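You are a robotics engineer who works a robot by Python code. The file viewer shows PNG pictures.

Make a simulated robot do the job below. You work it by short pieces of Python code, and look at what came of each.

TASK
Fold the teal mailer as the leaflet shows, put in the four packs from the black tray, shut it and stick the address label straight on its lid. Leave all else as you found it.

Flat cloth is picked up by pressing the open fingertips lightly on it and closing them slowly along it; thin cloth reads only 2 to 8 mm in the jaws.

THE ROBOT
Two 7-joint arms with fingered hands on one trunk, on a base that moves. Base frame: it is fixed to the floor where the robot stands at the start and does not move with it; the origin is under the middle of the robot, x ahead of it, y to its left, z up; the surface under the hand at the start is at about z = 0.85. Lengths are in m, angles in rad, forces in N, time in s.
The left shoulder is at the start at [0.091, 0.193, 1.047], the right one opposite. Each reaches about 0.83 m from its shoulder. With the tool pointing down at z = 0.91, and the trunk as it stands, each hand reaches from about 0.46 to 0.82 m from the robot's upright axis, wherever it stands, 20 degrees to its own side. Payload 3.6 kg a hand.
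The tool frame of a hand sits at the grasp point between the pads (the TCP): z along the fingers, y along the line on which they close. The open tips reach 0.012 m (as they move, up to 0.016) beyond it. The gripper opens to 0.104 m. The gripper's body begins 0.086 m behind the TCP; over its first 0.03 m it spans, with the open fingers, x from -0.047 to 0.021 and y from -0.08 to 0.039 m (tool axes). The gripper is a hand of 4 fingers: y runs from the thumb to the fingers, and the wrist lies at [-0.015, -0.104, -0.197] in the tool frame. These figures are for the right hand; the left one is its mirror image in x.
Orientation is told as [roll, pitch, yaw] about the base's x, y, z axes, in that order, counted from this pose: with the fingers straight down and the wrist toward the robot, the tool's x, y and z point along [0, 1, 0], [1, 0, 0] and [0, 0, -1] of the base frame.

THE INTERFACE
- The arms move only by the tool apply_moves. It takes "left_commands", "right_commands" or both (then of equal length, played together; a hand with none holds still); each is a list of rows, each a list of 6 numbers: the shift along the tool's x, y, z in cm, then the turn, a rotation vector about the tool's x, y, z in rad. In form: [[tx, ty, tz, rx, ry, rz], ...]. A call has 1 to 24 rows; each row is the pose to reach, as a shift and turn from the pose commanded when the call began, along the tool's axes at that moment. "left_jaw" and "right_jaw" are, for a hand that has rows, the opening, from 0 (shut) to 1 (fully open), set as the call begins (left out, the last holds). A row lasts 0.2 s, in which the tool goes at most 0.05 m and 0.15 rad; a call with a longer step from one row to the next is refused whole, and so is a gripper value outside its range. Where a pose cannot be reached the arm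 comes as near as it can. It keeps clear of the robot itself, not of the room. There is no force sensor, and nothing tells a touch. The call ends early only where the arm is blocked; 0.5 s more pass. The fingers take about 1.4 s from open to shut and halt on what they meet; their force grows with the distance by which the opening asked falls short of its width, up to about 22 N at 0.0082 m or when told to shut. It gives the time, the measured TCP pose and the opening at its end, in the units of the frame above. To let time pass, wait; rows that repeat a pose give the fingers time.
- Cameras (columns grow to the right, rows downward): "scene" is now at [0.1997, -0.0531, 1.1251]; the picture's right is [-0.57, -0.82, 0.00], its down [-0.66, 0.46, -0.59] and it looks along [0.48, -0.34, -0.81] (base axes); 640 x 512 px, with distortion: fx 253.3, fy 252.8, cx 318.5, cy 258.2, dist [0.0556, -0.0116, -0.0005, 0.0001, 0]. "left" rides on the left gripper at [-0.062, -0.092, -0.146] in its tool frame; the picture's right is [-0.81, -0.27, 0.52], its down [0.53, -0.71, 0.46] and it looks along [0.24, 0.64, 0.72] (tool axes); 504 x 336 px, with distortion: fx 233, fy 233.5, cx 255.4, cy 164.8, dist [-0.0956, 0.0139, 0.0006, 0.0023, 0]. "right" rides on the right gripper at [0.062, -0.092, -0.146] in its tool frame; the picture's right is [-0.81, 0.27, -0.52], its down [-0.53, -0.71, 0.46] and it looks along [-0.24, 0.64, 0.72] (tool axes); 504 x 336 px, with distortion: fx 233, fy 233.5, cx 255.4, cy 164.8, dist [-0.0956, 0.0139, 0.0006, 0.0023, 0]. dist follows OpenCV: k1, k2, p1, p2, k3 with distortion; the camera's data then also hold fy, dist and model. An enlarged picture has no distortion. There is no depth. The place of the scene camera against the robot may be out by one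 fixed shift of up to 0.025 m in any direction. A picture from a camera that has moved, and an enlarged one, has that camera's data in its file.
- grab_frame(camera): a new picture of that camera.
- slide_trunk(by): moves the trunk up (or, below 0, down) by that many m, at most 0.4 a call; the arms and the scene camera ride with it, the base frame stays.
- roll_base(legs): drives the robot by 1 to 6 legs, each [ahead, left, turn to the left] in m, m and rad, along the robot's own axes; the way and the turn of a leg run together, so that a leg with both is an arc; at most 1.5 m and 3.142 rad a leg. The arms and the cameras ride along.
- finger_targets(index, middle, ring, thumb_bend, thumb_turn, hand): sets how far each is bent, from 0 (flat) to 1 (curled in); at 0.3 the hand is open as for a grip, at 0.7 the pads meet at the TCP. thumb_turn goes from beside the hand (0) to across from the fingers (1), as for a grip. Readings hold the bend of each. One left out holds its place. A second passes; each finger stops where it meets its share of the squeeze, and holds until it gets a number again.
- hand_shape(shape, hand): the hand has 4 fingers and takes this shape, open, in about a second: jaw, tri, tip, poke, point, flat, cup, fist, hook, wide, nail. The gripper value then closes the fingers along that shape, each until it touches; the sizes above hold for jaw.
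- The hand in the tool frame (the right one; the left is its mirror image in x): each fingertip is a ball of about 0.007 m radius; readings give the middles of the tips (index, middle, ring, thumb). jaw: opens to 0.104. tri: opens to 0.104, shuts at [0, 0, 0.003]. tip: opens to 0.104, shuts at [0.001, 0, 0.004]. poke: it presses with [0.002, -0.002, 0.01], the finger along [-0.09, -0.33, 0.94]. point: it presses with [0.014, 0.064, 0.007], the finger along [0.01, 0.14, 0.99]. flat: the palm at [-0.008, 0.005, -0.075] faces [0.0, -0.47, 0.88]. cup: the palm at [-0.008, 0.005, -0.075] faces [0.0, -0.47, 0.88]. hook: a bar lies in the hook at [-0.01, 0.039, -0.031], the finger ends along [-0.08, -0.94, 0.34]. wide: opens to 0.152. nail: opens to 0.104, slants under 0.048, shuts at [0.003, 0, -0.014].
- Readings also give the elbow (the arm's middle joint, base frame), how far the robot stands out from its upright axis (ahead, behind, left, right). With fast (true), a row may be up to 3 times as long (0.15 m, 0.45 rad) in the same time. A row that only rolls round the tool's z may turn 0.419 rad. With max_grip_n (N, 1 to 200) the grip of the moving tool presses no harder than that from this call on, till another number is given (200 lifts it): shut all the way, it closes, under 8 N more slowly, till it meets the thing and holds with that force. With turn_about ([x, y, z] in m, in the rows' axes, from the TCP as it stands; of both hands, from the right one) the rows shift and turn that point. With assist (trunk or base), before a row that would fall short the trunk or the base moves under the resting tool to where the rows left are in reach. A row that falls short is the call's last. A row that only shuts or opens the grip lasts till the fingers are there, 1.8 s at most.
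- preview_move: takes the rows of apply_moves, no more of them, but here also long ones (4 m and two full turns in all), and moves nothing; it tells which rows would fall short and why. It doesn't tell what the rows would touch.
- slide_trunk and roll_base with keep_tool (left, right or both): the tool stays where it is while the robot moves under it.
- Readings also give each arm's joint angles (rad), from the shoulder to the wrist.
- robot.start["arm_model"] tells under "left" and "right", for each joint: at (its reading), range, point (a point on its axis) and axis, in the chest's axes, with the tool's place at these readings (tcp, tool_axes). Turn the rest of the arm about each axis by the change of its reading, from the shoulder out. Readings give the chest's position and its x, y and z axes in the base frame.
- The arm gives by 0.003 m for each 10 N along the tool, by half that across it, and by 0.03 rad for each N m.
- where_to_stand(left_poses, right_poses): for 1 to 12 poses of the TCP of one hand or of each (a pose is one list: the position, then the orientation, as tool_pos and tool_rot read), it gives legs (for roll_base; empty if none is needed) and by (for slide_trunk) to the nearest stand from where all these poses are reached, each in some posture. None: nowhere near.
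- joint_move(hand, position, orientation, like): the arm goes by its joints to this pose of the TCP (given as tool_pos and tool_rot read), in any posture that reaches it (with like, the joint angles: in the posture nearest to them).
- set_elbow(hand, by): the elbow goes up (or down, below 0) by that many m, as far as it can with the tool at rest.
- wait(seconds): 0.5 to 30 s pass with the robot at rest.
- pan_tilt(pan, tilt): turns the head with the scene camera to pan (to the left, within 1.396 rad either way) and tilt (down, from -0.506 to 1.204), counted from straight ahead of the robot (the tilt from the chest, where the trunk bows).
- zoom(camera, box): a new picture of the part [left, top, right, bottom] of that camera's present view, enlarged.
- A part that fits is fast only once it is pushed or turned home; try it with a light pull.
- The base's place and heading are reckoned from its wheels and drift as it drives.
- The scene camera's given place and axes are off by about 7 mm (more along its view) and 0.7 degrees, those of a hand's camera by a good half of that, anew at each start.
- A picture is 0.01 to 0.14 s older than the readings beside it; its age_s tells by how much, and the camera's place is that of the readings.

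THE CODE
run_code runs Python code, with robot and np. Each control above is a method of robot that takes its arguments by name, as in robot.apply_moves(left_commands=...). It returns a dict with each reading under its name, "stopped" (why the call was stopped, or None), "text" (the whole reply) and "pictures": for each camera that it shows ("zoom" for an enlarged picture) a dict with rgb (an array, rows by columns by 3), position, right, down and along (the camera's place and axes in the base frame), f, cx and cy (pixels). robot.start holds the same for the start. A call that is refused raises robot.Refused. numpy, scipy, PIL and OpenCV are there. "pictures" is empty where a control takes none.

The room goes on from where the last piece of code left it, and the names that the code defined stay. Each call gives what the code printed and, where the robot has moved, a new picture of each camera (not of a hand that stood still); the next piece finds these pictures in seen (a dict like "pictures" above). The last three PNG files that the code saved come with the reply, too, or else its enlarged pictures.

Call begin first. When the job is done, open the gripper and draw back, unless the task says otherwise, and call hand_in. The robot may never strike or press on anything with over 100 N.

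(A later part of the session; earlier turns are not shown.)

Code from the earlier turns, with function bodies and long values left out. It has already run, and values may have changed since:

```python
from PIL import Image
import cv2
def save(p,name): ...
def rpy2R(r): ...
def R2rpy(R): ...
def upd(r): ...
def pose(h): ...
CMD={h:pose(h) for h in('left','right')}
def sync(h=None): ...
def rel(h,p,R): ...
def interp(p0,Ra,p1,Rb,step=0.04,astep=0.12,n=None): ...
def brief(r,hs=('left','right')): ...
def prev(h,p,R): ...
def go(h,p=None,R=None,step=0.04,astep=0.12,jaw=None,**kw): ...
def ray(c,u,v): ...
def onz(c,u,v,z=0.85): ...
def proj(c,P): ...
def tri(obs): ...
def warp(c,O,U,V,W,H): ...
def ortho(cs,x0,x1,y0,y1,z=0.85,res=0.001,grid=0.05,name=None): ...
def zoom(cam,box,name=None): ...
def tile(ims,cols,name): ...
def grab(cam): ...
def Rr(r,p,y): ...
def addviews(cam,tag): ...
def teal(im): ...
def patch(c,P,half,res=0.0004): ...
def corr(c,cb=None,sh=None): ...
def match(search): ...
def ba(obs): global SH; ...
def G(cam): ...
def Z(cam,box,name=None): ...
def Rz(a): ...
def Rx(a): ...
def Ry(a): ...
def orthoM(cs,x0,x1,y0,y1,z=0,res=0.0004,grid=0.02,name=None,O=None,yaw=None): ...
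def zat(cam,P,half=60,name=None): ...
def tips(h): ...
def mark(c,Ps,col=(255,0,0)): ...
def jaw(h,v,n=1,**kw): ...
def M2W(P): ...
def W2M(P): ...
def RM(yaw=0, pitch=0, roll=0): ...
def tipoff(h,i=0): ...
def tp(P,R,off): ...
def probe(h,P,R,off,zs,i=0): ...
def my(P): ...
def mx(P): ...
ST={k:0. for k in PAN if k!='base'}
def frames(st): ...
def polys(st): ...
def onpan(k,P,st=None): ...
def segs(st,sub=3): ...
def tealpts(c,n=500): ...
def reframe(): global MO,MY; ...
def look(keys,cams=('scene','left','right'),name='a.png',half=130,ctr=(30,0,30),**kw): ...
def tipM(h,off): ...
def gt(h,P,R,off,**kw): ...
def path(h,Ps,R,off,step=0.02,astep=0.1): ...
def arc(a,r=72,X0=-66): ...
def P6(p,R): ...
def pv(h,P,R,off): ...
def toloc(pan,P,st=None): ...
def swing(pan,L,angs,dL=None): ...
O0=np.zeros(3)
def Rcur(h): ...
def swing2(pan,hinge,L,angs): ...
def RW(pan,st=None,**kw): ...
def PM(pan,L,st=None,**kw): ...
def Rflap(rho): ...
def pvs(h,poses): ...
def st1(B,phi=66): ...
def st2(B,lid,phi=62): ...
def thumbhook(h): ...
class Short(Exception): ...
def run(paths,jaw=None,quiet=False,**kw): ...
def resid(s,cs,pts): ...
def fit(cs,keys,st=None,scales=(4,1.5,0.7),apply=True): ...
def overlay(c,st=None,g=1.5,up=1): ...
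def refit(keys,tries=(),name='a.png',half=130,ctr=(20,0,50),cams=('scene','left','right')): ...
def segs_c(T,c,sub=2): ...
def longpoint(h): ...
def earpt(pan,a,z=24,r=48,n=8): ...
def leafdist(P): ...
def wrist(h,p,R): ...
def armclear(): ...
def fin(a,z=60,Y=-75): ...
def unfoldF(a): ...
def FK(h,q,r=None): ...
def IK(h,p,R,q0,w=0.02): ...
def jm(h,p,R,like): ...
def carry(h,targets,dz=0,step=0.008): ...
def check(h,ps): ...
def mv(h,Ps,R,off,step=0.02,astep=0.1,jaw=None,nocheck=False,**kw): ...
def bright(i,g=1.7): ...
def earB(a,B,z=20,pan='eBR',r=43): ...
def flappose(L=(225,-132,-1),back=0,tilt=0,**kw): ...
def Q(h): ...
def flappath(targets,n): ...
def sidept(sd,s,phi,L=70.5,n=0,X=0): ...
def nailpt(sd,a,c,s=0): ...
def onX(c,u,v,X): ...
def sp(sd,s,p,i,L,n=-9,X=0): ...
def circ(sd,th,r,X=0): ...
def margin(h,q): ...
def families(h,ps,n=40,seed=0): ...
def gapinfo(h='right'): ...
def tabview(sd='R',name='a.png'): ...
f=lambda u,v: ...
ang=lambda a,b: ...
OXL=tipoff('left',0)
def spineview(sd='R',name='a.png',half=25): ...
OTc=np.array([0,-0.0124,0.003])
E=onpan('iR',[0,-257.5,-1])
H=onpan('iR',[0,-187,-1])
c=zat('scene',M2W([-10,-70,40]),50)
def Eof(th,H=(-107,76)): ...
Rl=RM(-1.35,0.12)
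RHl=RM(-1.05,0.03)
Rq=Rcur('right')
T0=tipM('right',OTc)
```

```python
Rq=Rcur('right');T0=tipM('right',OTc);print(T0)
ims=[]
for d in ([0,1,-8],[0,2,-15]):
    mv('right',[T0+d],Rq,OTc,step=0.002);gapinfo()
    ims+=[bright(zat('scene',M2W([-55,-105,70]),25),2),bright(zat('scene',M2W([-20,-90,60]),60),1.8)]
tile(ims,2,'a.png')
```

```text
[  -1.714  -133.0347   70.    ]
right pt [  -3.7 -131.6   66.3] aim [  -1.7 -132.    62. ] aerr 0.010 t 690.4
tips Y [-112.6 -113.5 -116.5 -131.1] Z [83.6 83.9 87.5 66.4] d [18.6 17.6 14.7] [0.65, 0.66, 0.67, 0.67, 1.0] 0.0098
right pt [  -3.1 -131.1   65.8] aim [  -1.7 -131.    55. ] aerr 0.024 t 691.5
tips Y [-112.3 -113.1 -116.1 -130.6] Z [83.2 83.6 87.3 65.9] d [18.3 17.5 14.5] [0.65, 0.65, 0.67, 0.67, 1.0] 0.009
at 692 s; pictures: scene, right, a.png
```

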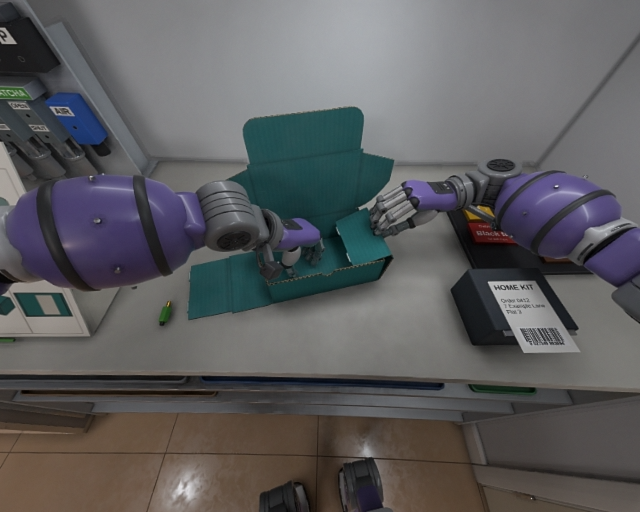

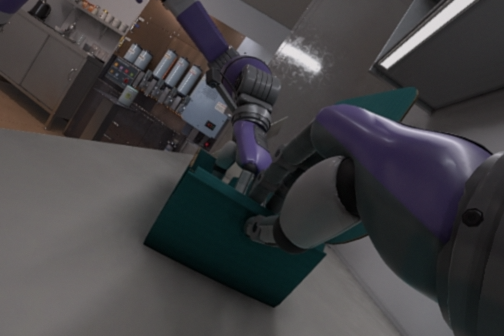

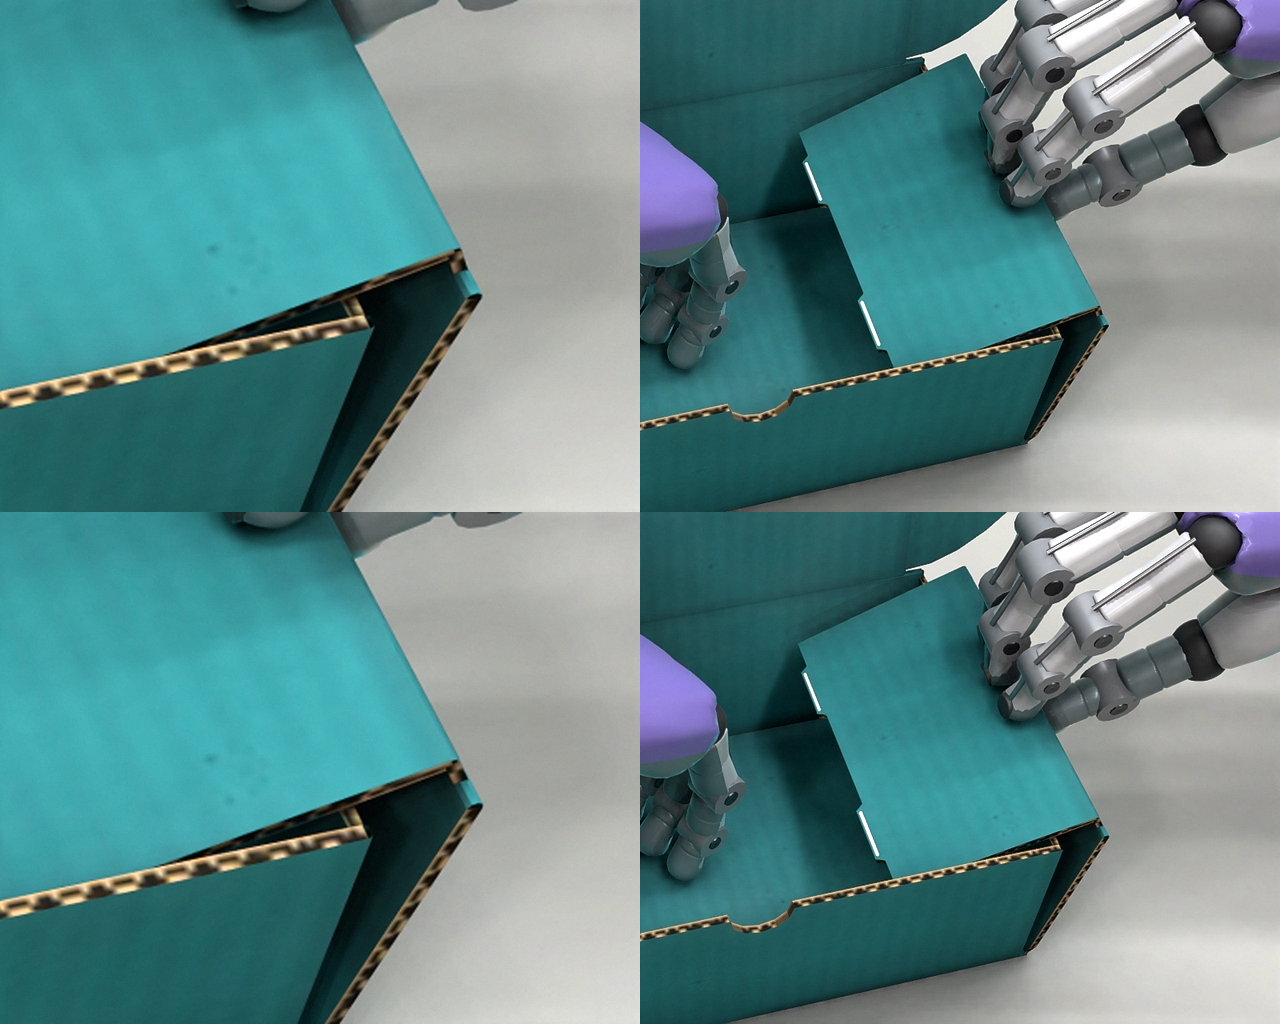

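```python
r=upd(robot.finger_targets(thumb_bend=0.55,hand='right'));gapinfo();print(W2M(pose('right')[0]).round(1),tipM('right',O0).round(1))
def spinezoom(sd='R'):
    sg=-1 if sd=='R' else 1
    c3=zat('scene',M2W([-63,sg*112,70]),12)
    return c3,cv2.resize(bright(c3,2.2)[128:384,160:480],None,fx=2,fy=2,interpolation=cv2.INTER_CUBIC)
c3,im=spinezoom()
tile([im,bright(zat('scene',M2W([-20,-90,60]),60),1.8)],2,'a.png')
```

```text
tips Y [-112.1 -113.  -115.9 -141. ] Z [83.2 83.  87.3 55. ] d [29.  28.  25.2] [0.65, 0.65, 0.67, 0.58, 1.0] 0.026
[  -3.3 -124.6   76.9] [  -1.8 -124.5   66. ]
at 693 s; pictures: scene, right, a.png
```

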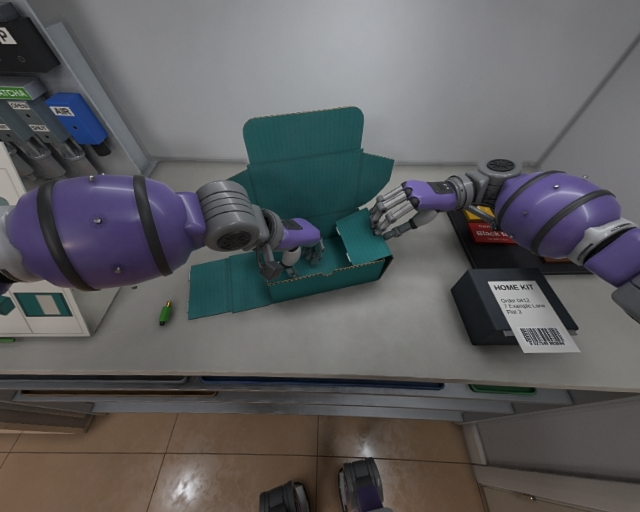

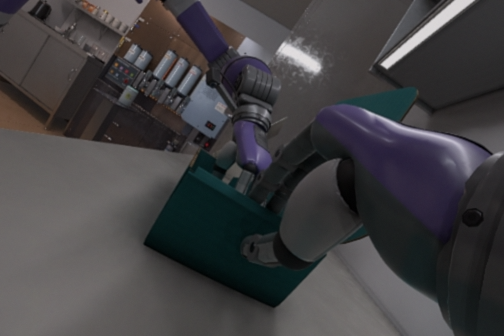

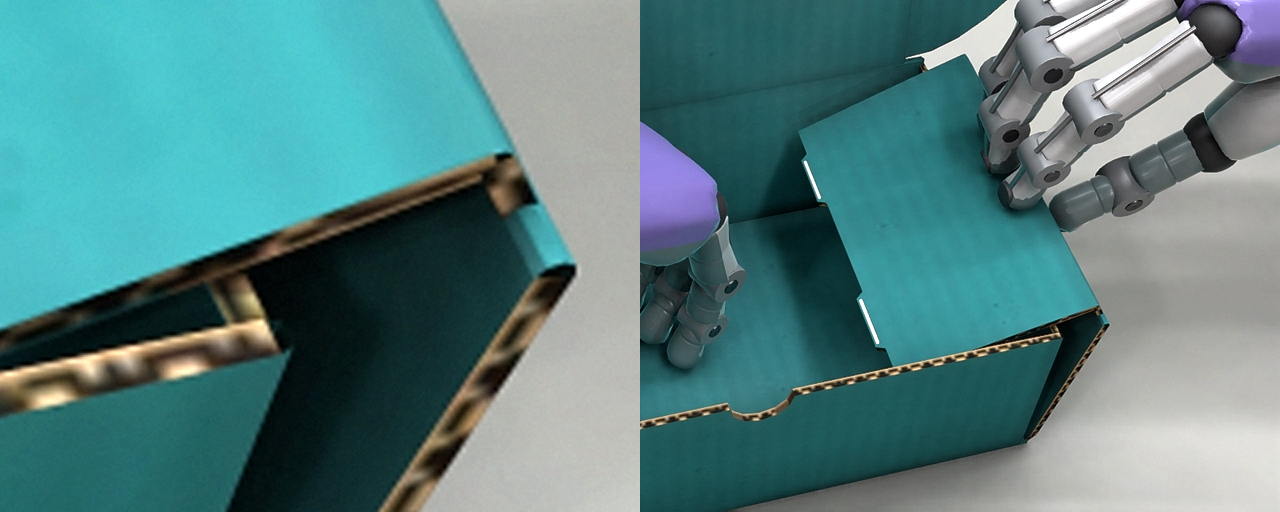

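```python
Rq=Rcur('right');P=tipM('right',O0)
mv('right',[P+[0,0,12],P+[0,-2,26]],Rq,O0,step=0.004)
jaw('right',0.9);r=upd(robot.wait(seconds=0.5));print(r['right_fingertips'])
OFw=(tipoff('right',0)+tipoff('right',1))/2;OFw[0]=0
Rw=RM(1.57,-0.5)
mv('right',[[-3,-116,100]],Rw,OFw,step=0.02)
ST.update(sR=80,pR=30,iR=92)
refit(['x','y','yaw','sR','iR'],[{'sR':[-4,0,4],'iR':[-8,0,8]}],name='b.png',ctr=(-20,-70,60),half=100);reframe();gapinfo()
print('hinge',onpan('iR',[0,-187,-1]).round(1),'edge',onpan('iR',[0,-257.5,-1]).round(1))
c3,im=spinezoom();Image.fromarray(im).save('a.png')
```

```text
right pt [  -2.8 -126.8   91.2] aim [  -1.8 -126.5   92. ] aerr 0.004 t 695.2
[[0.0063, 0.0543, 0.0034], [-0.0112, 0.0538, 0.0038], [-0.0282, 0.0556, 0.0002], [0.0, -0.0554, 0.0031]]
right pt [  -4.  -116.5   97.7] aim [  -3 -116  100] aerr 0.006 t 698.4
x=557.1(0.1) y=-83.3(0.2) yaw=0.5(0.1) sR=78.2(0.3) iR=82.8(0.4) inl 0.39
tips Y [-116.2 -116.4 -116.5 -212.5] Z [ 98.   97.4 101.4  45.5] d [96.3 96.1 95.9] [0.34, 0.34, 0.34, 0.35, 0.98] 0.092
hinge [  -0.  -120.8   77. ] edge [  0.  -51.6  63.5]
at 698 s; pictures: scene, right, b.png, a.png
```

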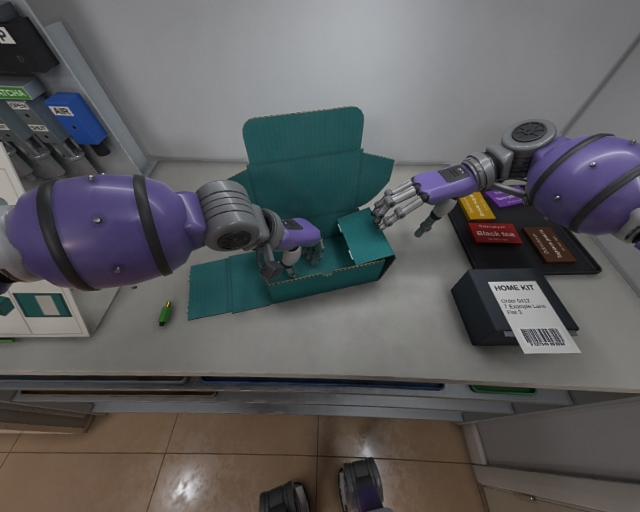

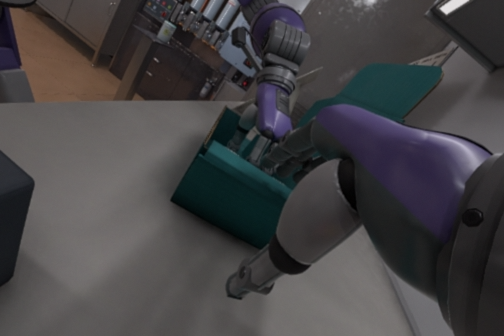

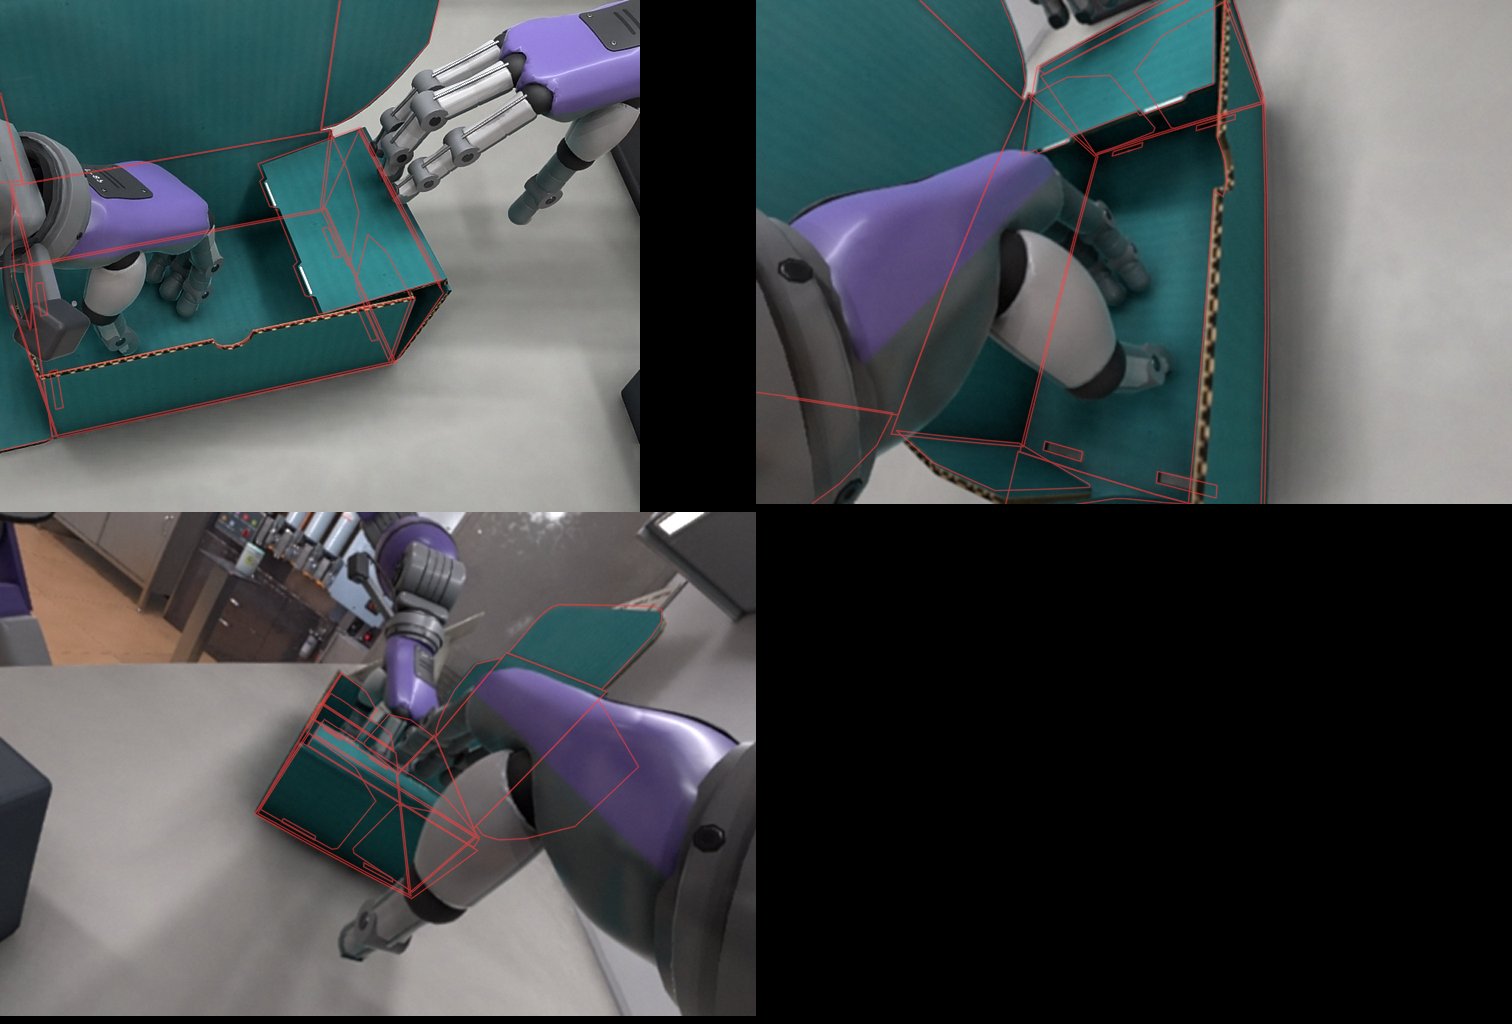

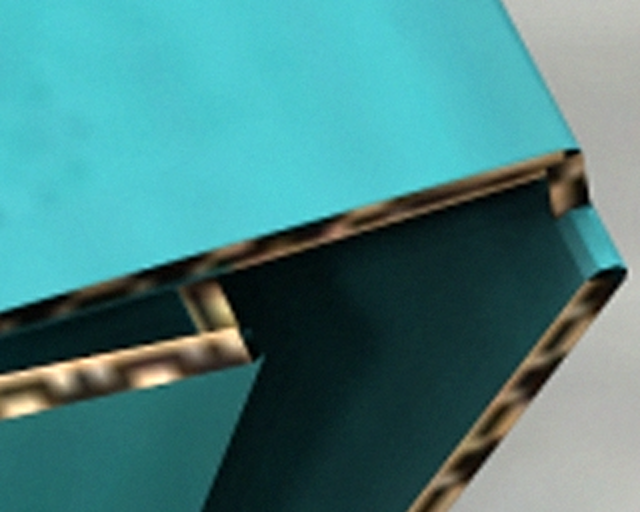

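```python
Rw=RM(1.57,-0.5)
mv('right',[[-3,-119,92],[-3,-118,84],[-3,-117,74]],Rw,OFw,step=0.003);gapinfo()
P=tipM('left',O0)
mv('left',[[P[0],P[1],30],[-6,36,120]],Rcur('left'),O0,step=0.02)
mv('left',[[-25,80,140]],RM(-1.35,0),O0,step=0.02)
longpoint('left');OXL=tipoff('left',0)
ST.update(sR=77,pR=32,iR=84)
refit(['x','y','yaw','sR','iR'],[{'sR':[-3,0,3],'iR':[-8,0,8]}],name='b.png',ctr=(-20,-70,60),half=100);reframe();gapinfo()
print('hinge',onpan('iR',[0,-187,-1]).round(1),'edge',onpan('iR',[0,-257.5,-1]).round(1))
c3,im=spinezoom();Image.fromarray(im).save('a.png')
```

```text
right pt [  -4.4 -117.7   80.6] aim [  -3 -117   74] aerr 0.026 t 700.9
tips Y [-116.7 -116.4 -118.  -212.7] Z [82.  81.9 84.5 26.1] d [96.  96.3 94.7] [0.33, 0.32, 0.34, 0.35, 0.98] 0.0921
left pt [ -6.6  35.3 120.3] aim [ -6  36 120] aerr 0.006 t 703.5
left pt [-24.5  78.8 141.6] aim [-25  80 140] aerr 0.008 t 704.8
[[-0.012, 0.0955, -0.0248], [0.0097, -0.0067, -0.057], [0.0257, -0.0089, -0.0634], [-0.0176, 0.0314, -0.0261]] [0.01, 1.0, 1.0, 1.0, 0.87]
x=557.9(0.1) y=-85.6(0.2) yaw=0.2(0.1) sR=77.0(0.3) iR=81.7(0.6) inl 0.35
tips Y [-115.1 -116.4 -116.5 -209.9] Z [82.2 83.1 85.9 27.1] d [94.9 93.5 93.5] [0.34, 0.34, 0.34, 0.35, 0.98] 0.0917
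hinge [   0.  -122.2   76.6] edge [ -0.  -52.9  63.5]
at 708 s; pictures: scene, right, left, b.png, a.png
```

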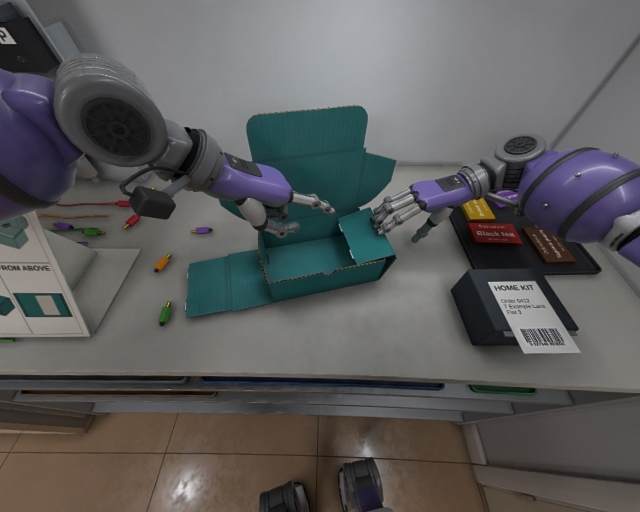

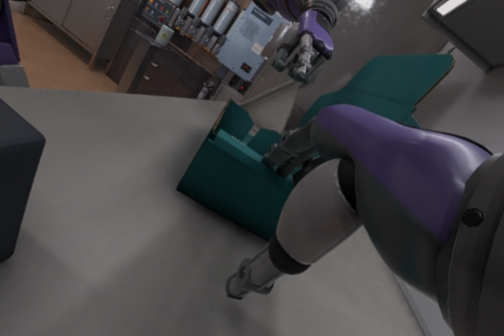

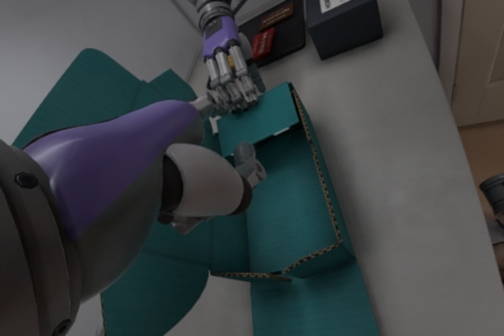

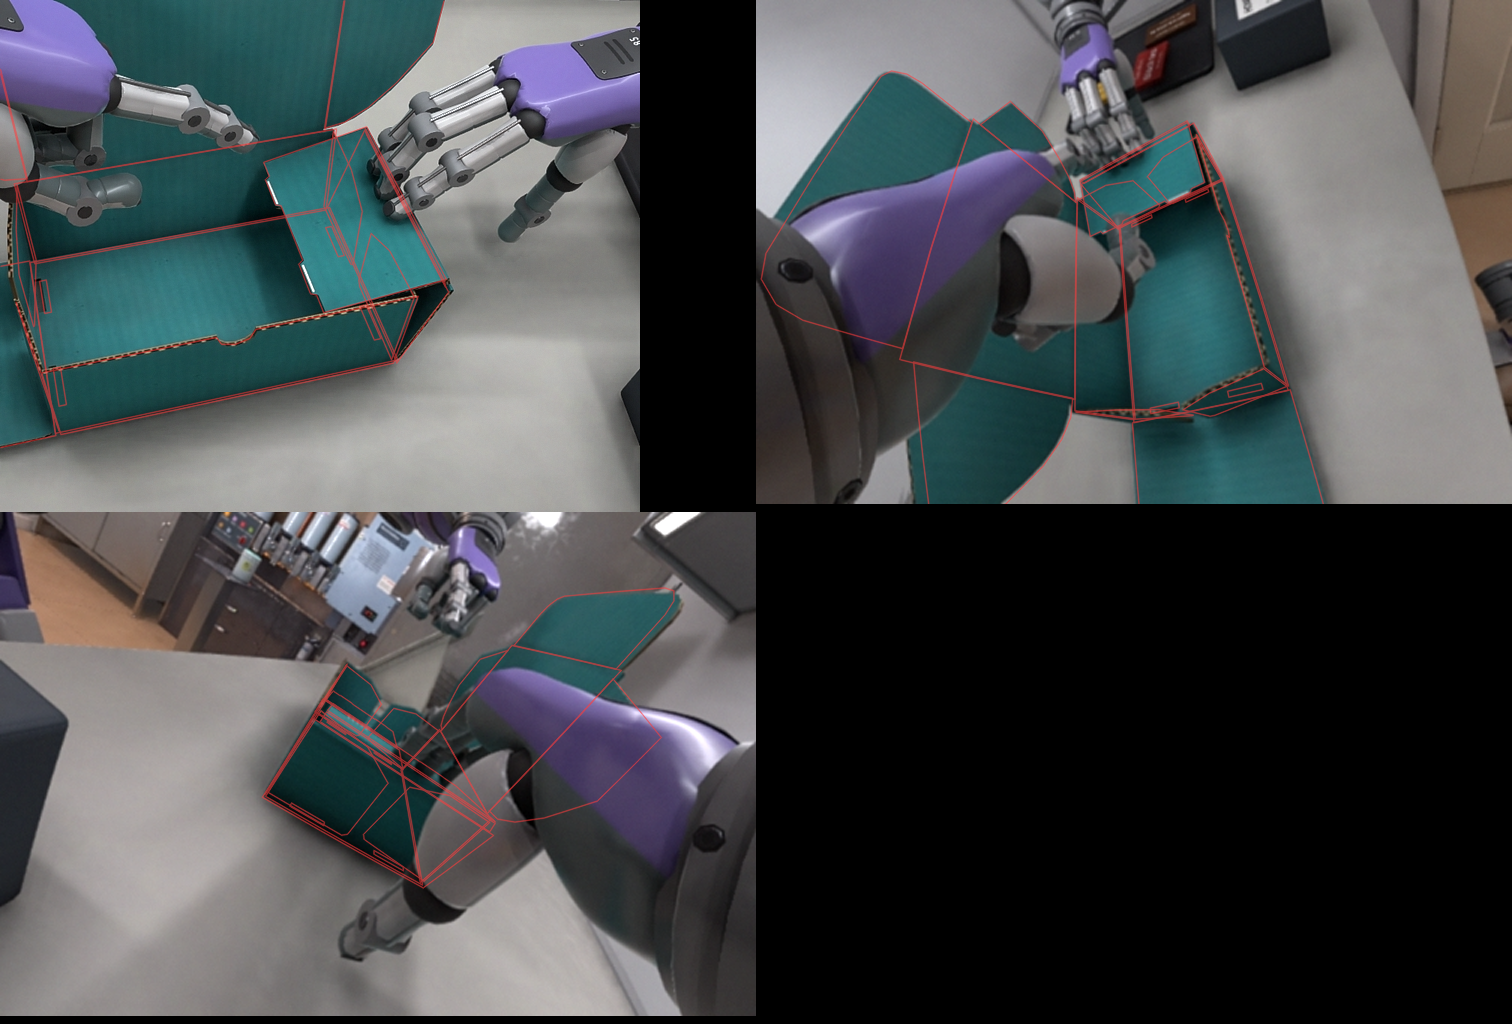

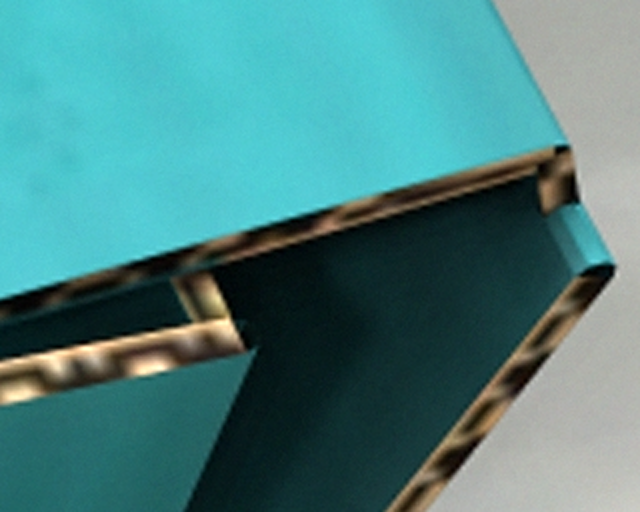

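```python
Rl=RM(-1.4,-0.08)
mv('left',[[-3,-25,90],[-3,-35,50],[-3,-50,42],[-3,-65,44]],Rl,OXL,step=0.012)
def Eof(th,H): return np.array([-3,H[0]+70.5*np.cos(np.radians(th)),H[1]-70.5*np.sin(np.radians(th))])
mv('left',[Eof(t,(-122,76))+[0,-12.5,-17.8] for t in (6,0,-6)],Rl,OXL,step=0.004)
F0=tipM('right',OFw);Rw=Rcur('right')
a=path('left',[Eof(-14,(-114,76))+[0,-12.5,-17.8]],Rl,OXL,step=0.002);b=interp(*CMD['right'],*tp(F0+[0,8,0],Rw,OFw),n=len(a))
run({'left':a,'right':b});gapinfo()
c3,im=spinezoom();tile([im,bright(zat('scene',M2W([-20,-80,70]),70),1.8)],2,'a.png')
```

```text
left pt [ -4.1 -65.2  44.6] aim [ -3 -65  44] aerr 0.005 t 711.7
left pt [ -5.1 -63.2  65.4] aim [ -3.  -64.4  65.6] aerr 0.006 t 714.3
left at [-7.1 35.  43.3]
right at [  -1.8 -156.8   50. ]
tips Y [-108.2 -106.4 -108.9 -203.7] Z [72.7 72.4 76.7 20.5] d [95.5 97.4 94.9] [0.34, 0.34, 0.34, 0.35, 0.98] 0.0928
at 717 s; pictures: scene, right, left, a.png
```

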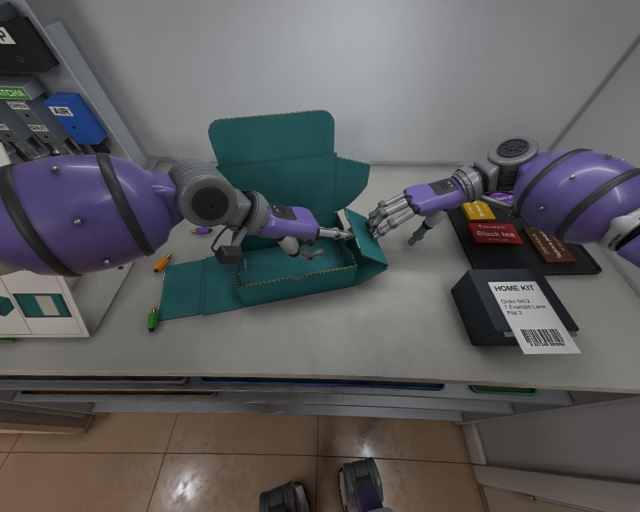

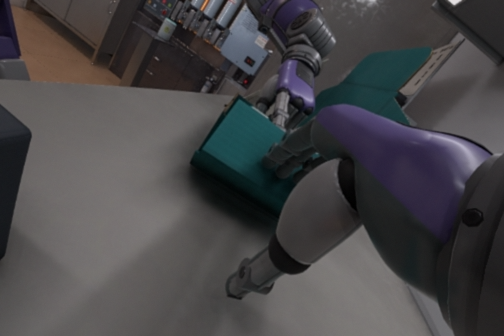

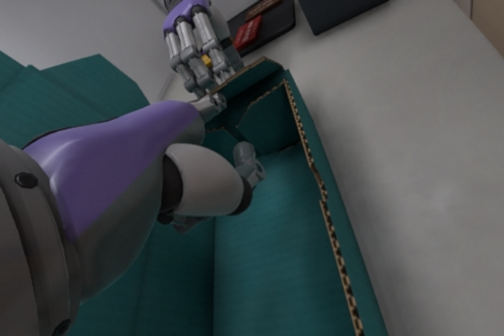

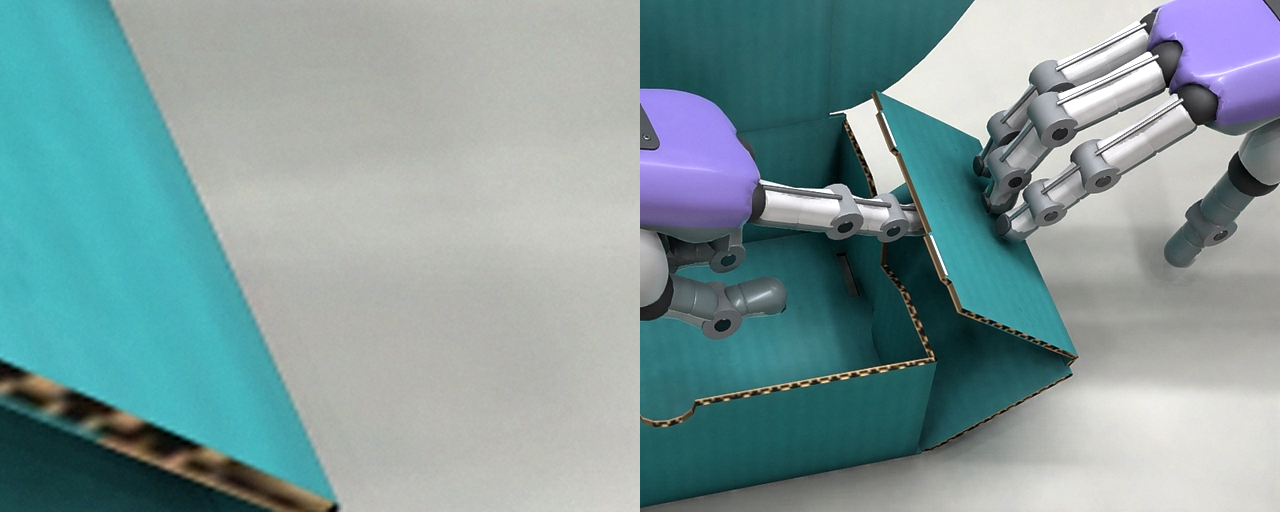

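```python
Rw=Rcur('right');F0=tipM('right',OFw)
mv('right',[F0+[0,-8,30],F0+[0,-40,90]],Rw,OFw,step=0.01)
Rl=Rcur('left');L0=tipM('left',OXL)
mv('left',[L0+[0,25,2],L0+[0,55,30],L0+[-10,70,100]],Rl,OXL,step=0.012)
ST.update(sR=55,pR=25,iR=90)
refit(['x','y','yaw','sR','iR'],[{'y':[40,48,56,64],'yaw':[-6,-3,0,3],'x':[-8,0,8]},{'sR':[-20,-10,0,10],'iR':[-16,-8,0,8]}],name='b.png',ctr=(-20,0,60),half=140);reframe()
c=zat('scene',np.array([0.57,0.2,0.85]),70);Image.fromarray(bright(c,1.3)).save('a.png')
o=ortho(c,0.42,0.76,0.08,0.32,z=0.855,res=0.0005,name='c.png')
```

```text
right pt [  -3.8 -147.3  161.6] aim [  -3.1 -146.6  164. ] aerr 0.002 t 719.4
left pt [-15.2  12.4 175.8] aim [-13.   11.9 175.3] aerr 0.006 t 722.7
x=564.1(0.1) y=-48.8(0.2) yaw=1.9(0.1) sR=47.3(0.5) iR=99.4(0.7) inl 0.46
at 723 s; pictures: scene, right, left, b.png, a.png, c.png
```

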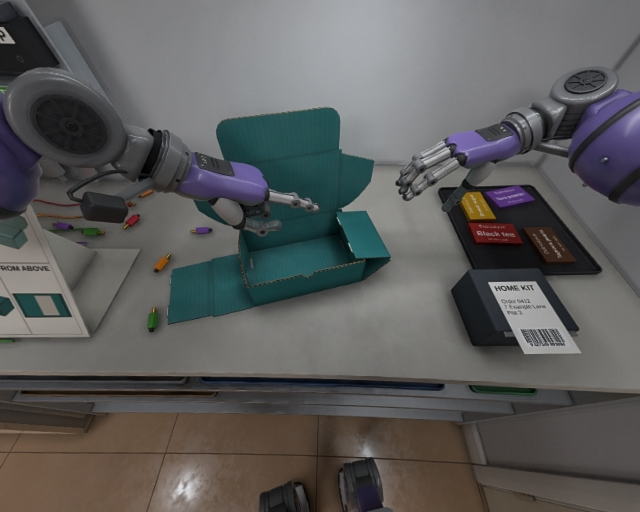

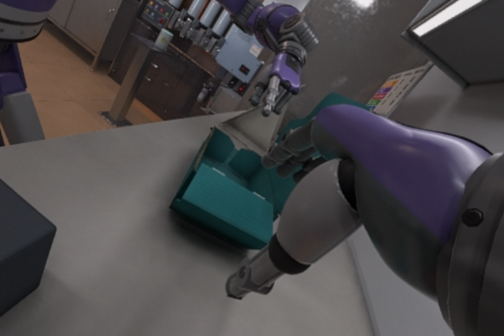

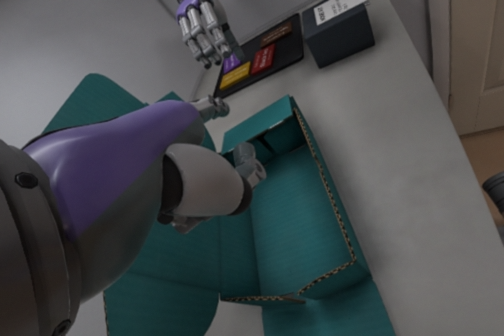

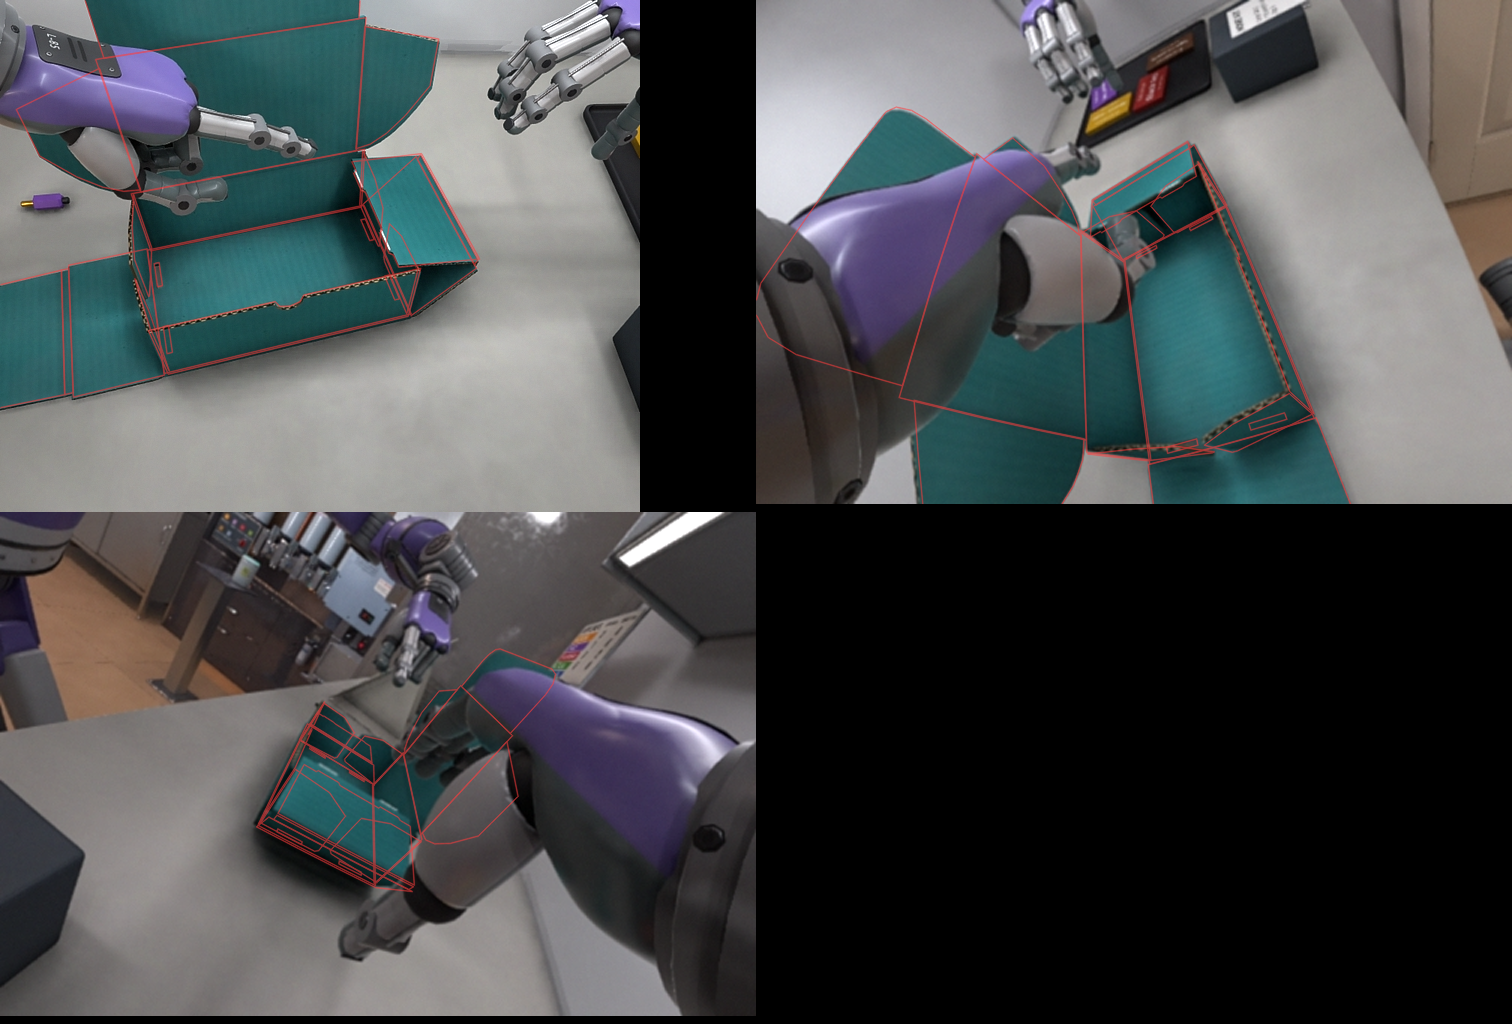

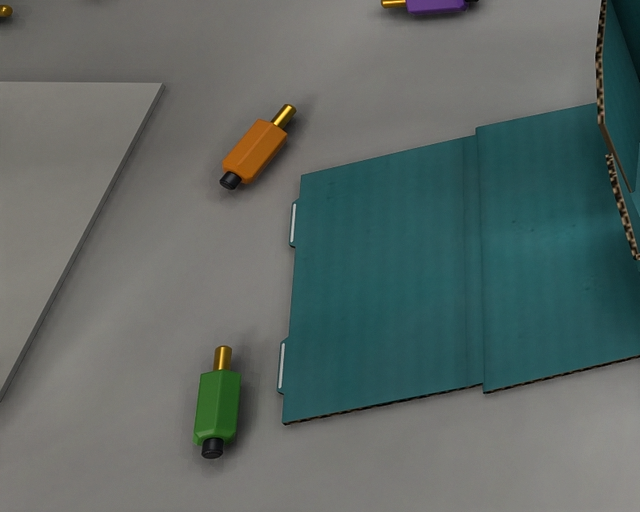

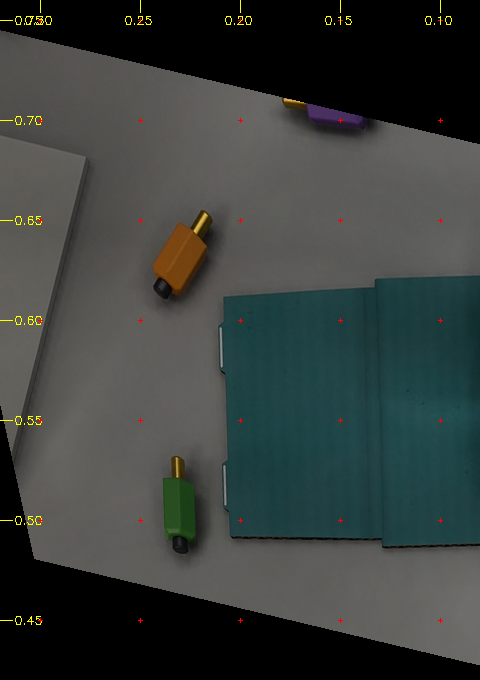

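```python
mv('left',[[-75,40,150]],RM(-0.5,0),O0,step=0.025)
upd(robot.hand_shape(shape='tri',hand='left'));jaw('left',0.4)
mv('left',[[-66,32,120],[-66,32,52]],RM(0,0),O0,step=0.02);armclear()
jaw('left',0.12);r=jaw('left',0.0,max_grip_n=200);print(r['left_finger_gap'])
carry('left',[[556,-92,3]])
jaw('left',0.35)
reframe()
mv('left',[[-66,32,120]],RM(0,0),O0,step=0.02)
refit(['x','y','yaw','sR','iR','F','B'],name='b.png',ctr=(-20,0,60),half=140);reframe()
```

```text
left pt [-73.9  40.3 150.9] aim [-75  40 150] aerr 0.009 t 725.1
left pt [-66.9  33.3  53.5] aim [-66  32  52] aerr 0.007 t 730.3
left forearm axis to leaflet 0.192 wrist [ 0.392 -0.005  1.101] elbow [0.4424 0.2773 1.1355] | right elbow [0.2814, -0.46, 1.1097]
0.0
every row is in reach
left at [-76.3 -14.1  53. ]
left pt [-67.1  33.6 121. ] aim [-66  32 120] aerr 0.007 t 737.1
x=556.9(0.1) y=-88.2(0.2) yaw=6.4(0.1) sR=50.5(0.3) iR=91.9(0.6) F=90.8(0.2) B=84.1(0.1) inl 0.47
at 737 s; pictures: scene, left, b.png
```

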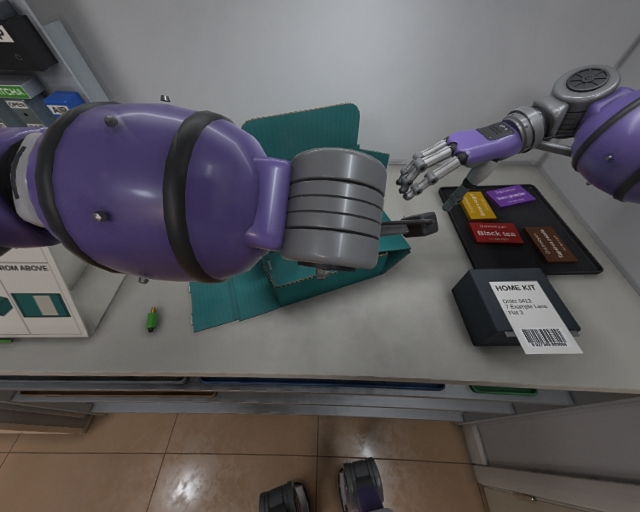

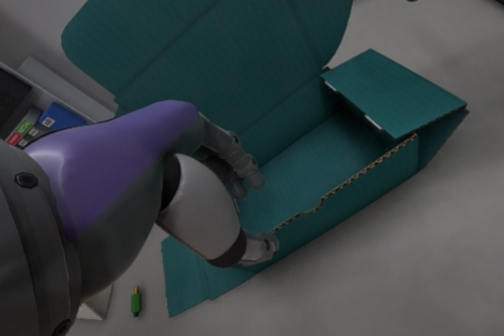

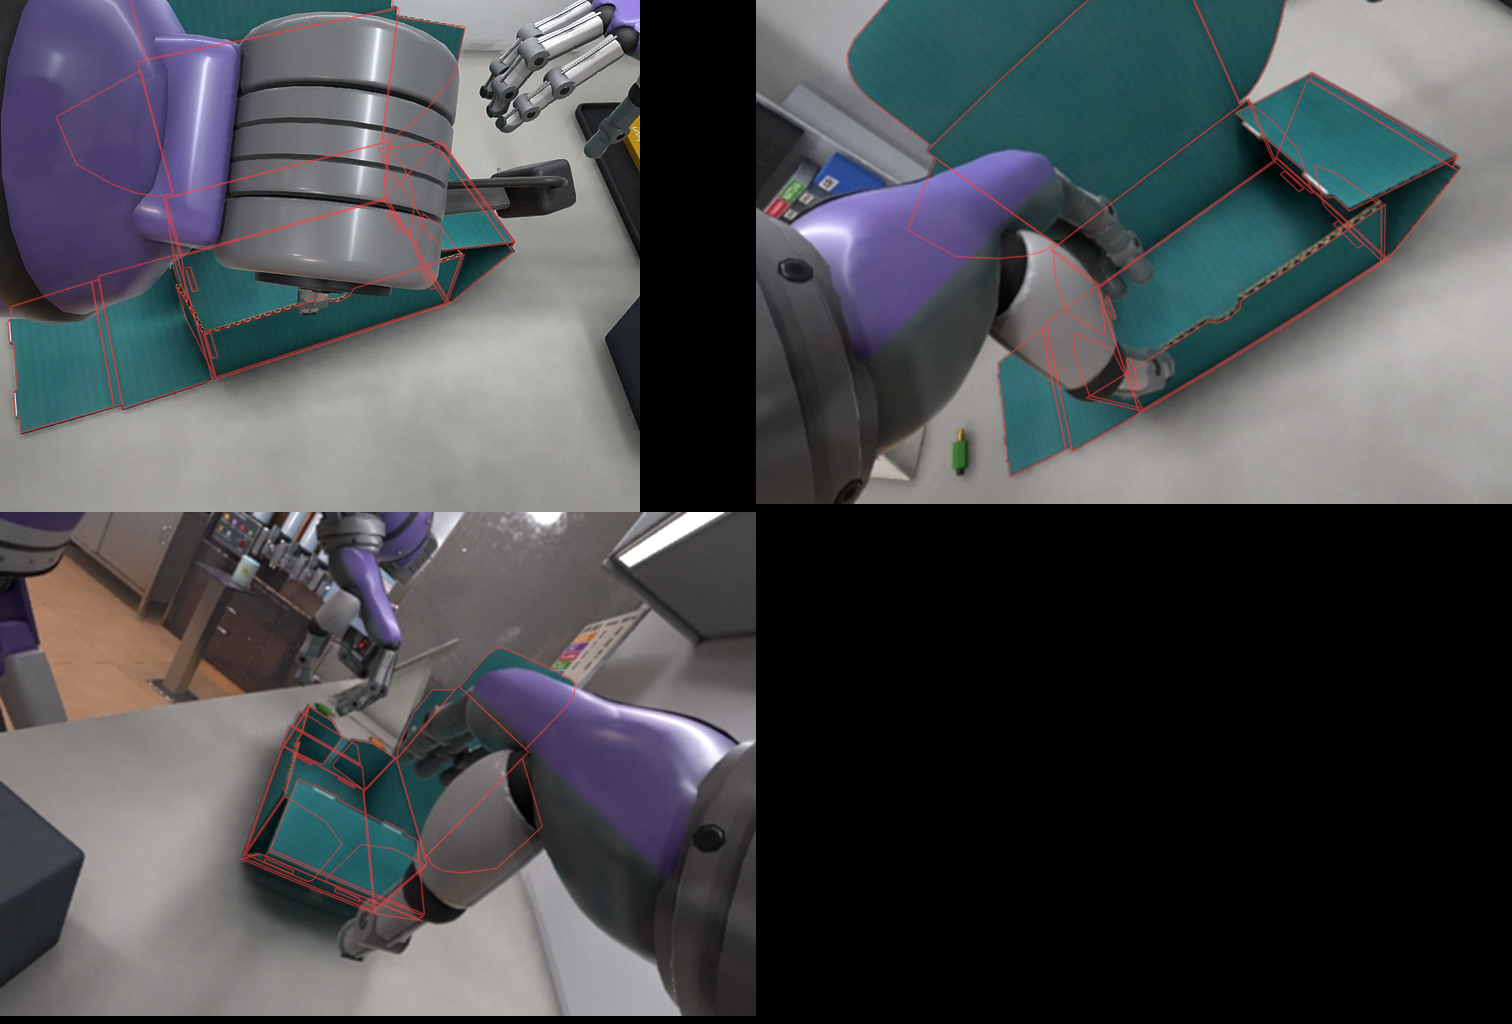

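```python
upd(robot.hand_shape(shape='jaw',hand='left'));jaw('left',0.3)
RHl=RM(-1.05,0.03)
mv('left',[[-6,36,125],[-4,36,30],[-4,36,6]],RHl,O0,step=0.018);armclear()
mv('right',[[-3,-170,150]],RM(1.45,0),O0,step=0.03)
upd(robot.hand_shape(shape='point',hand='right'));r=upd(robot.wait(seconds=0.7));print(r['right_fingertips'])
ORp=tipoff('right',0)
refit(['x','y','yaw','sR','iR'],name='b.png',ctr=(-20,-70,60),half=100);reframe()
print('hinge',onpan('iR',[0,-187,-1]).round(1),'edge',onpan('iR',[0,-257.5,-1]).round(1))
```

```text
left pt [-4.  33.3 13.7] aim [-4 36  6] aerr 0.011 t 744.0
left forearm axis to leaflet 0.185 wrist [0.502 0.034 1.063] elbow [0.4322 0.3078 1.1309] | right elbow [0.2829, -0.4619, 1.1123]
right pt [  -3.6 -169.9  149.8] aim [  -3 -170  150] aerr 0.003 t 745.7
[[0.0138, 0.0626, -0.0011], [-0.0098, -0.0069, -0.0567], [-0.0247, -0.0091, -0.0627], [0.0184, 0.0309, -0.0272]]
x=556.8(0.1) y=-88.8(0.2) yaw=6.5(0.1) sR=49.0(0.2) iR=93.9(0.3) inl 0.39
hinge [   0.  -157.3   60.8] edge [  0.  -88.4  75.6]
at 748 s; pictures: scene, right, left, b.png
```

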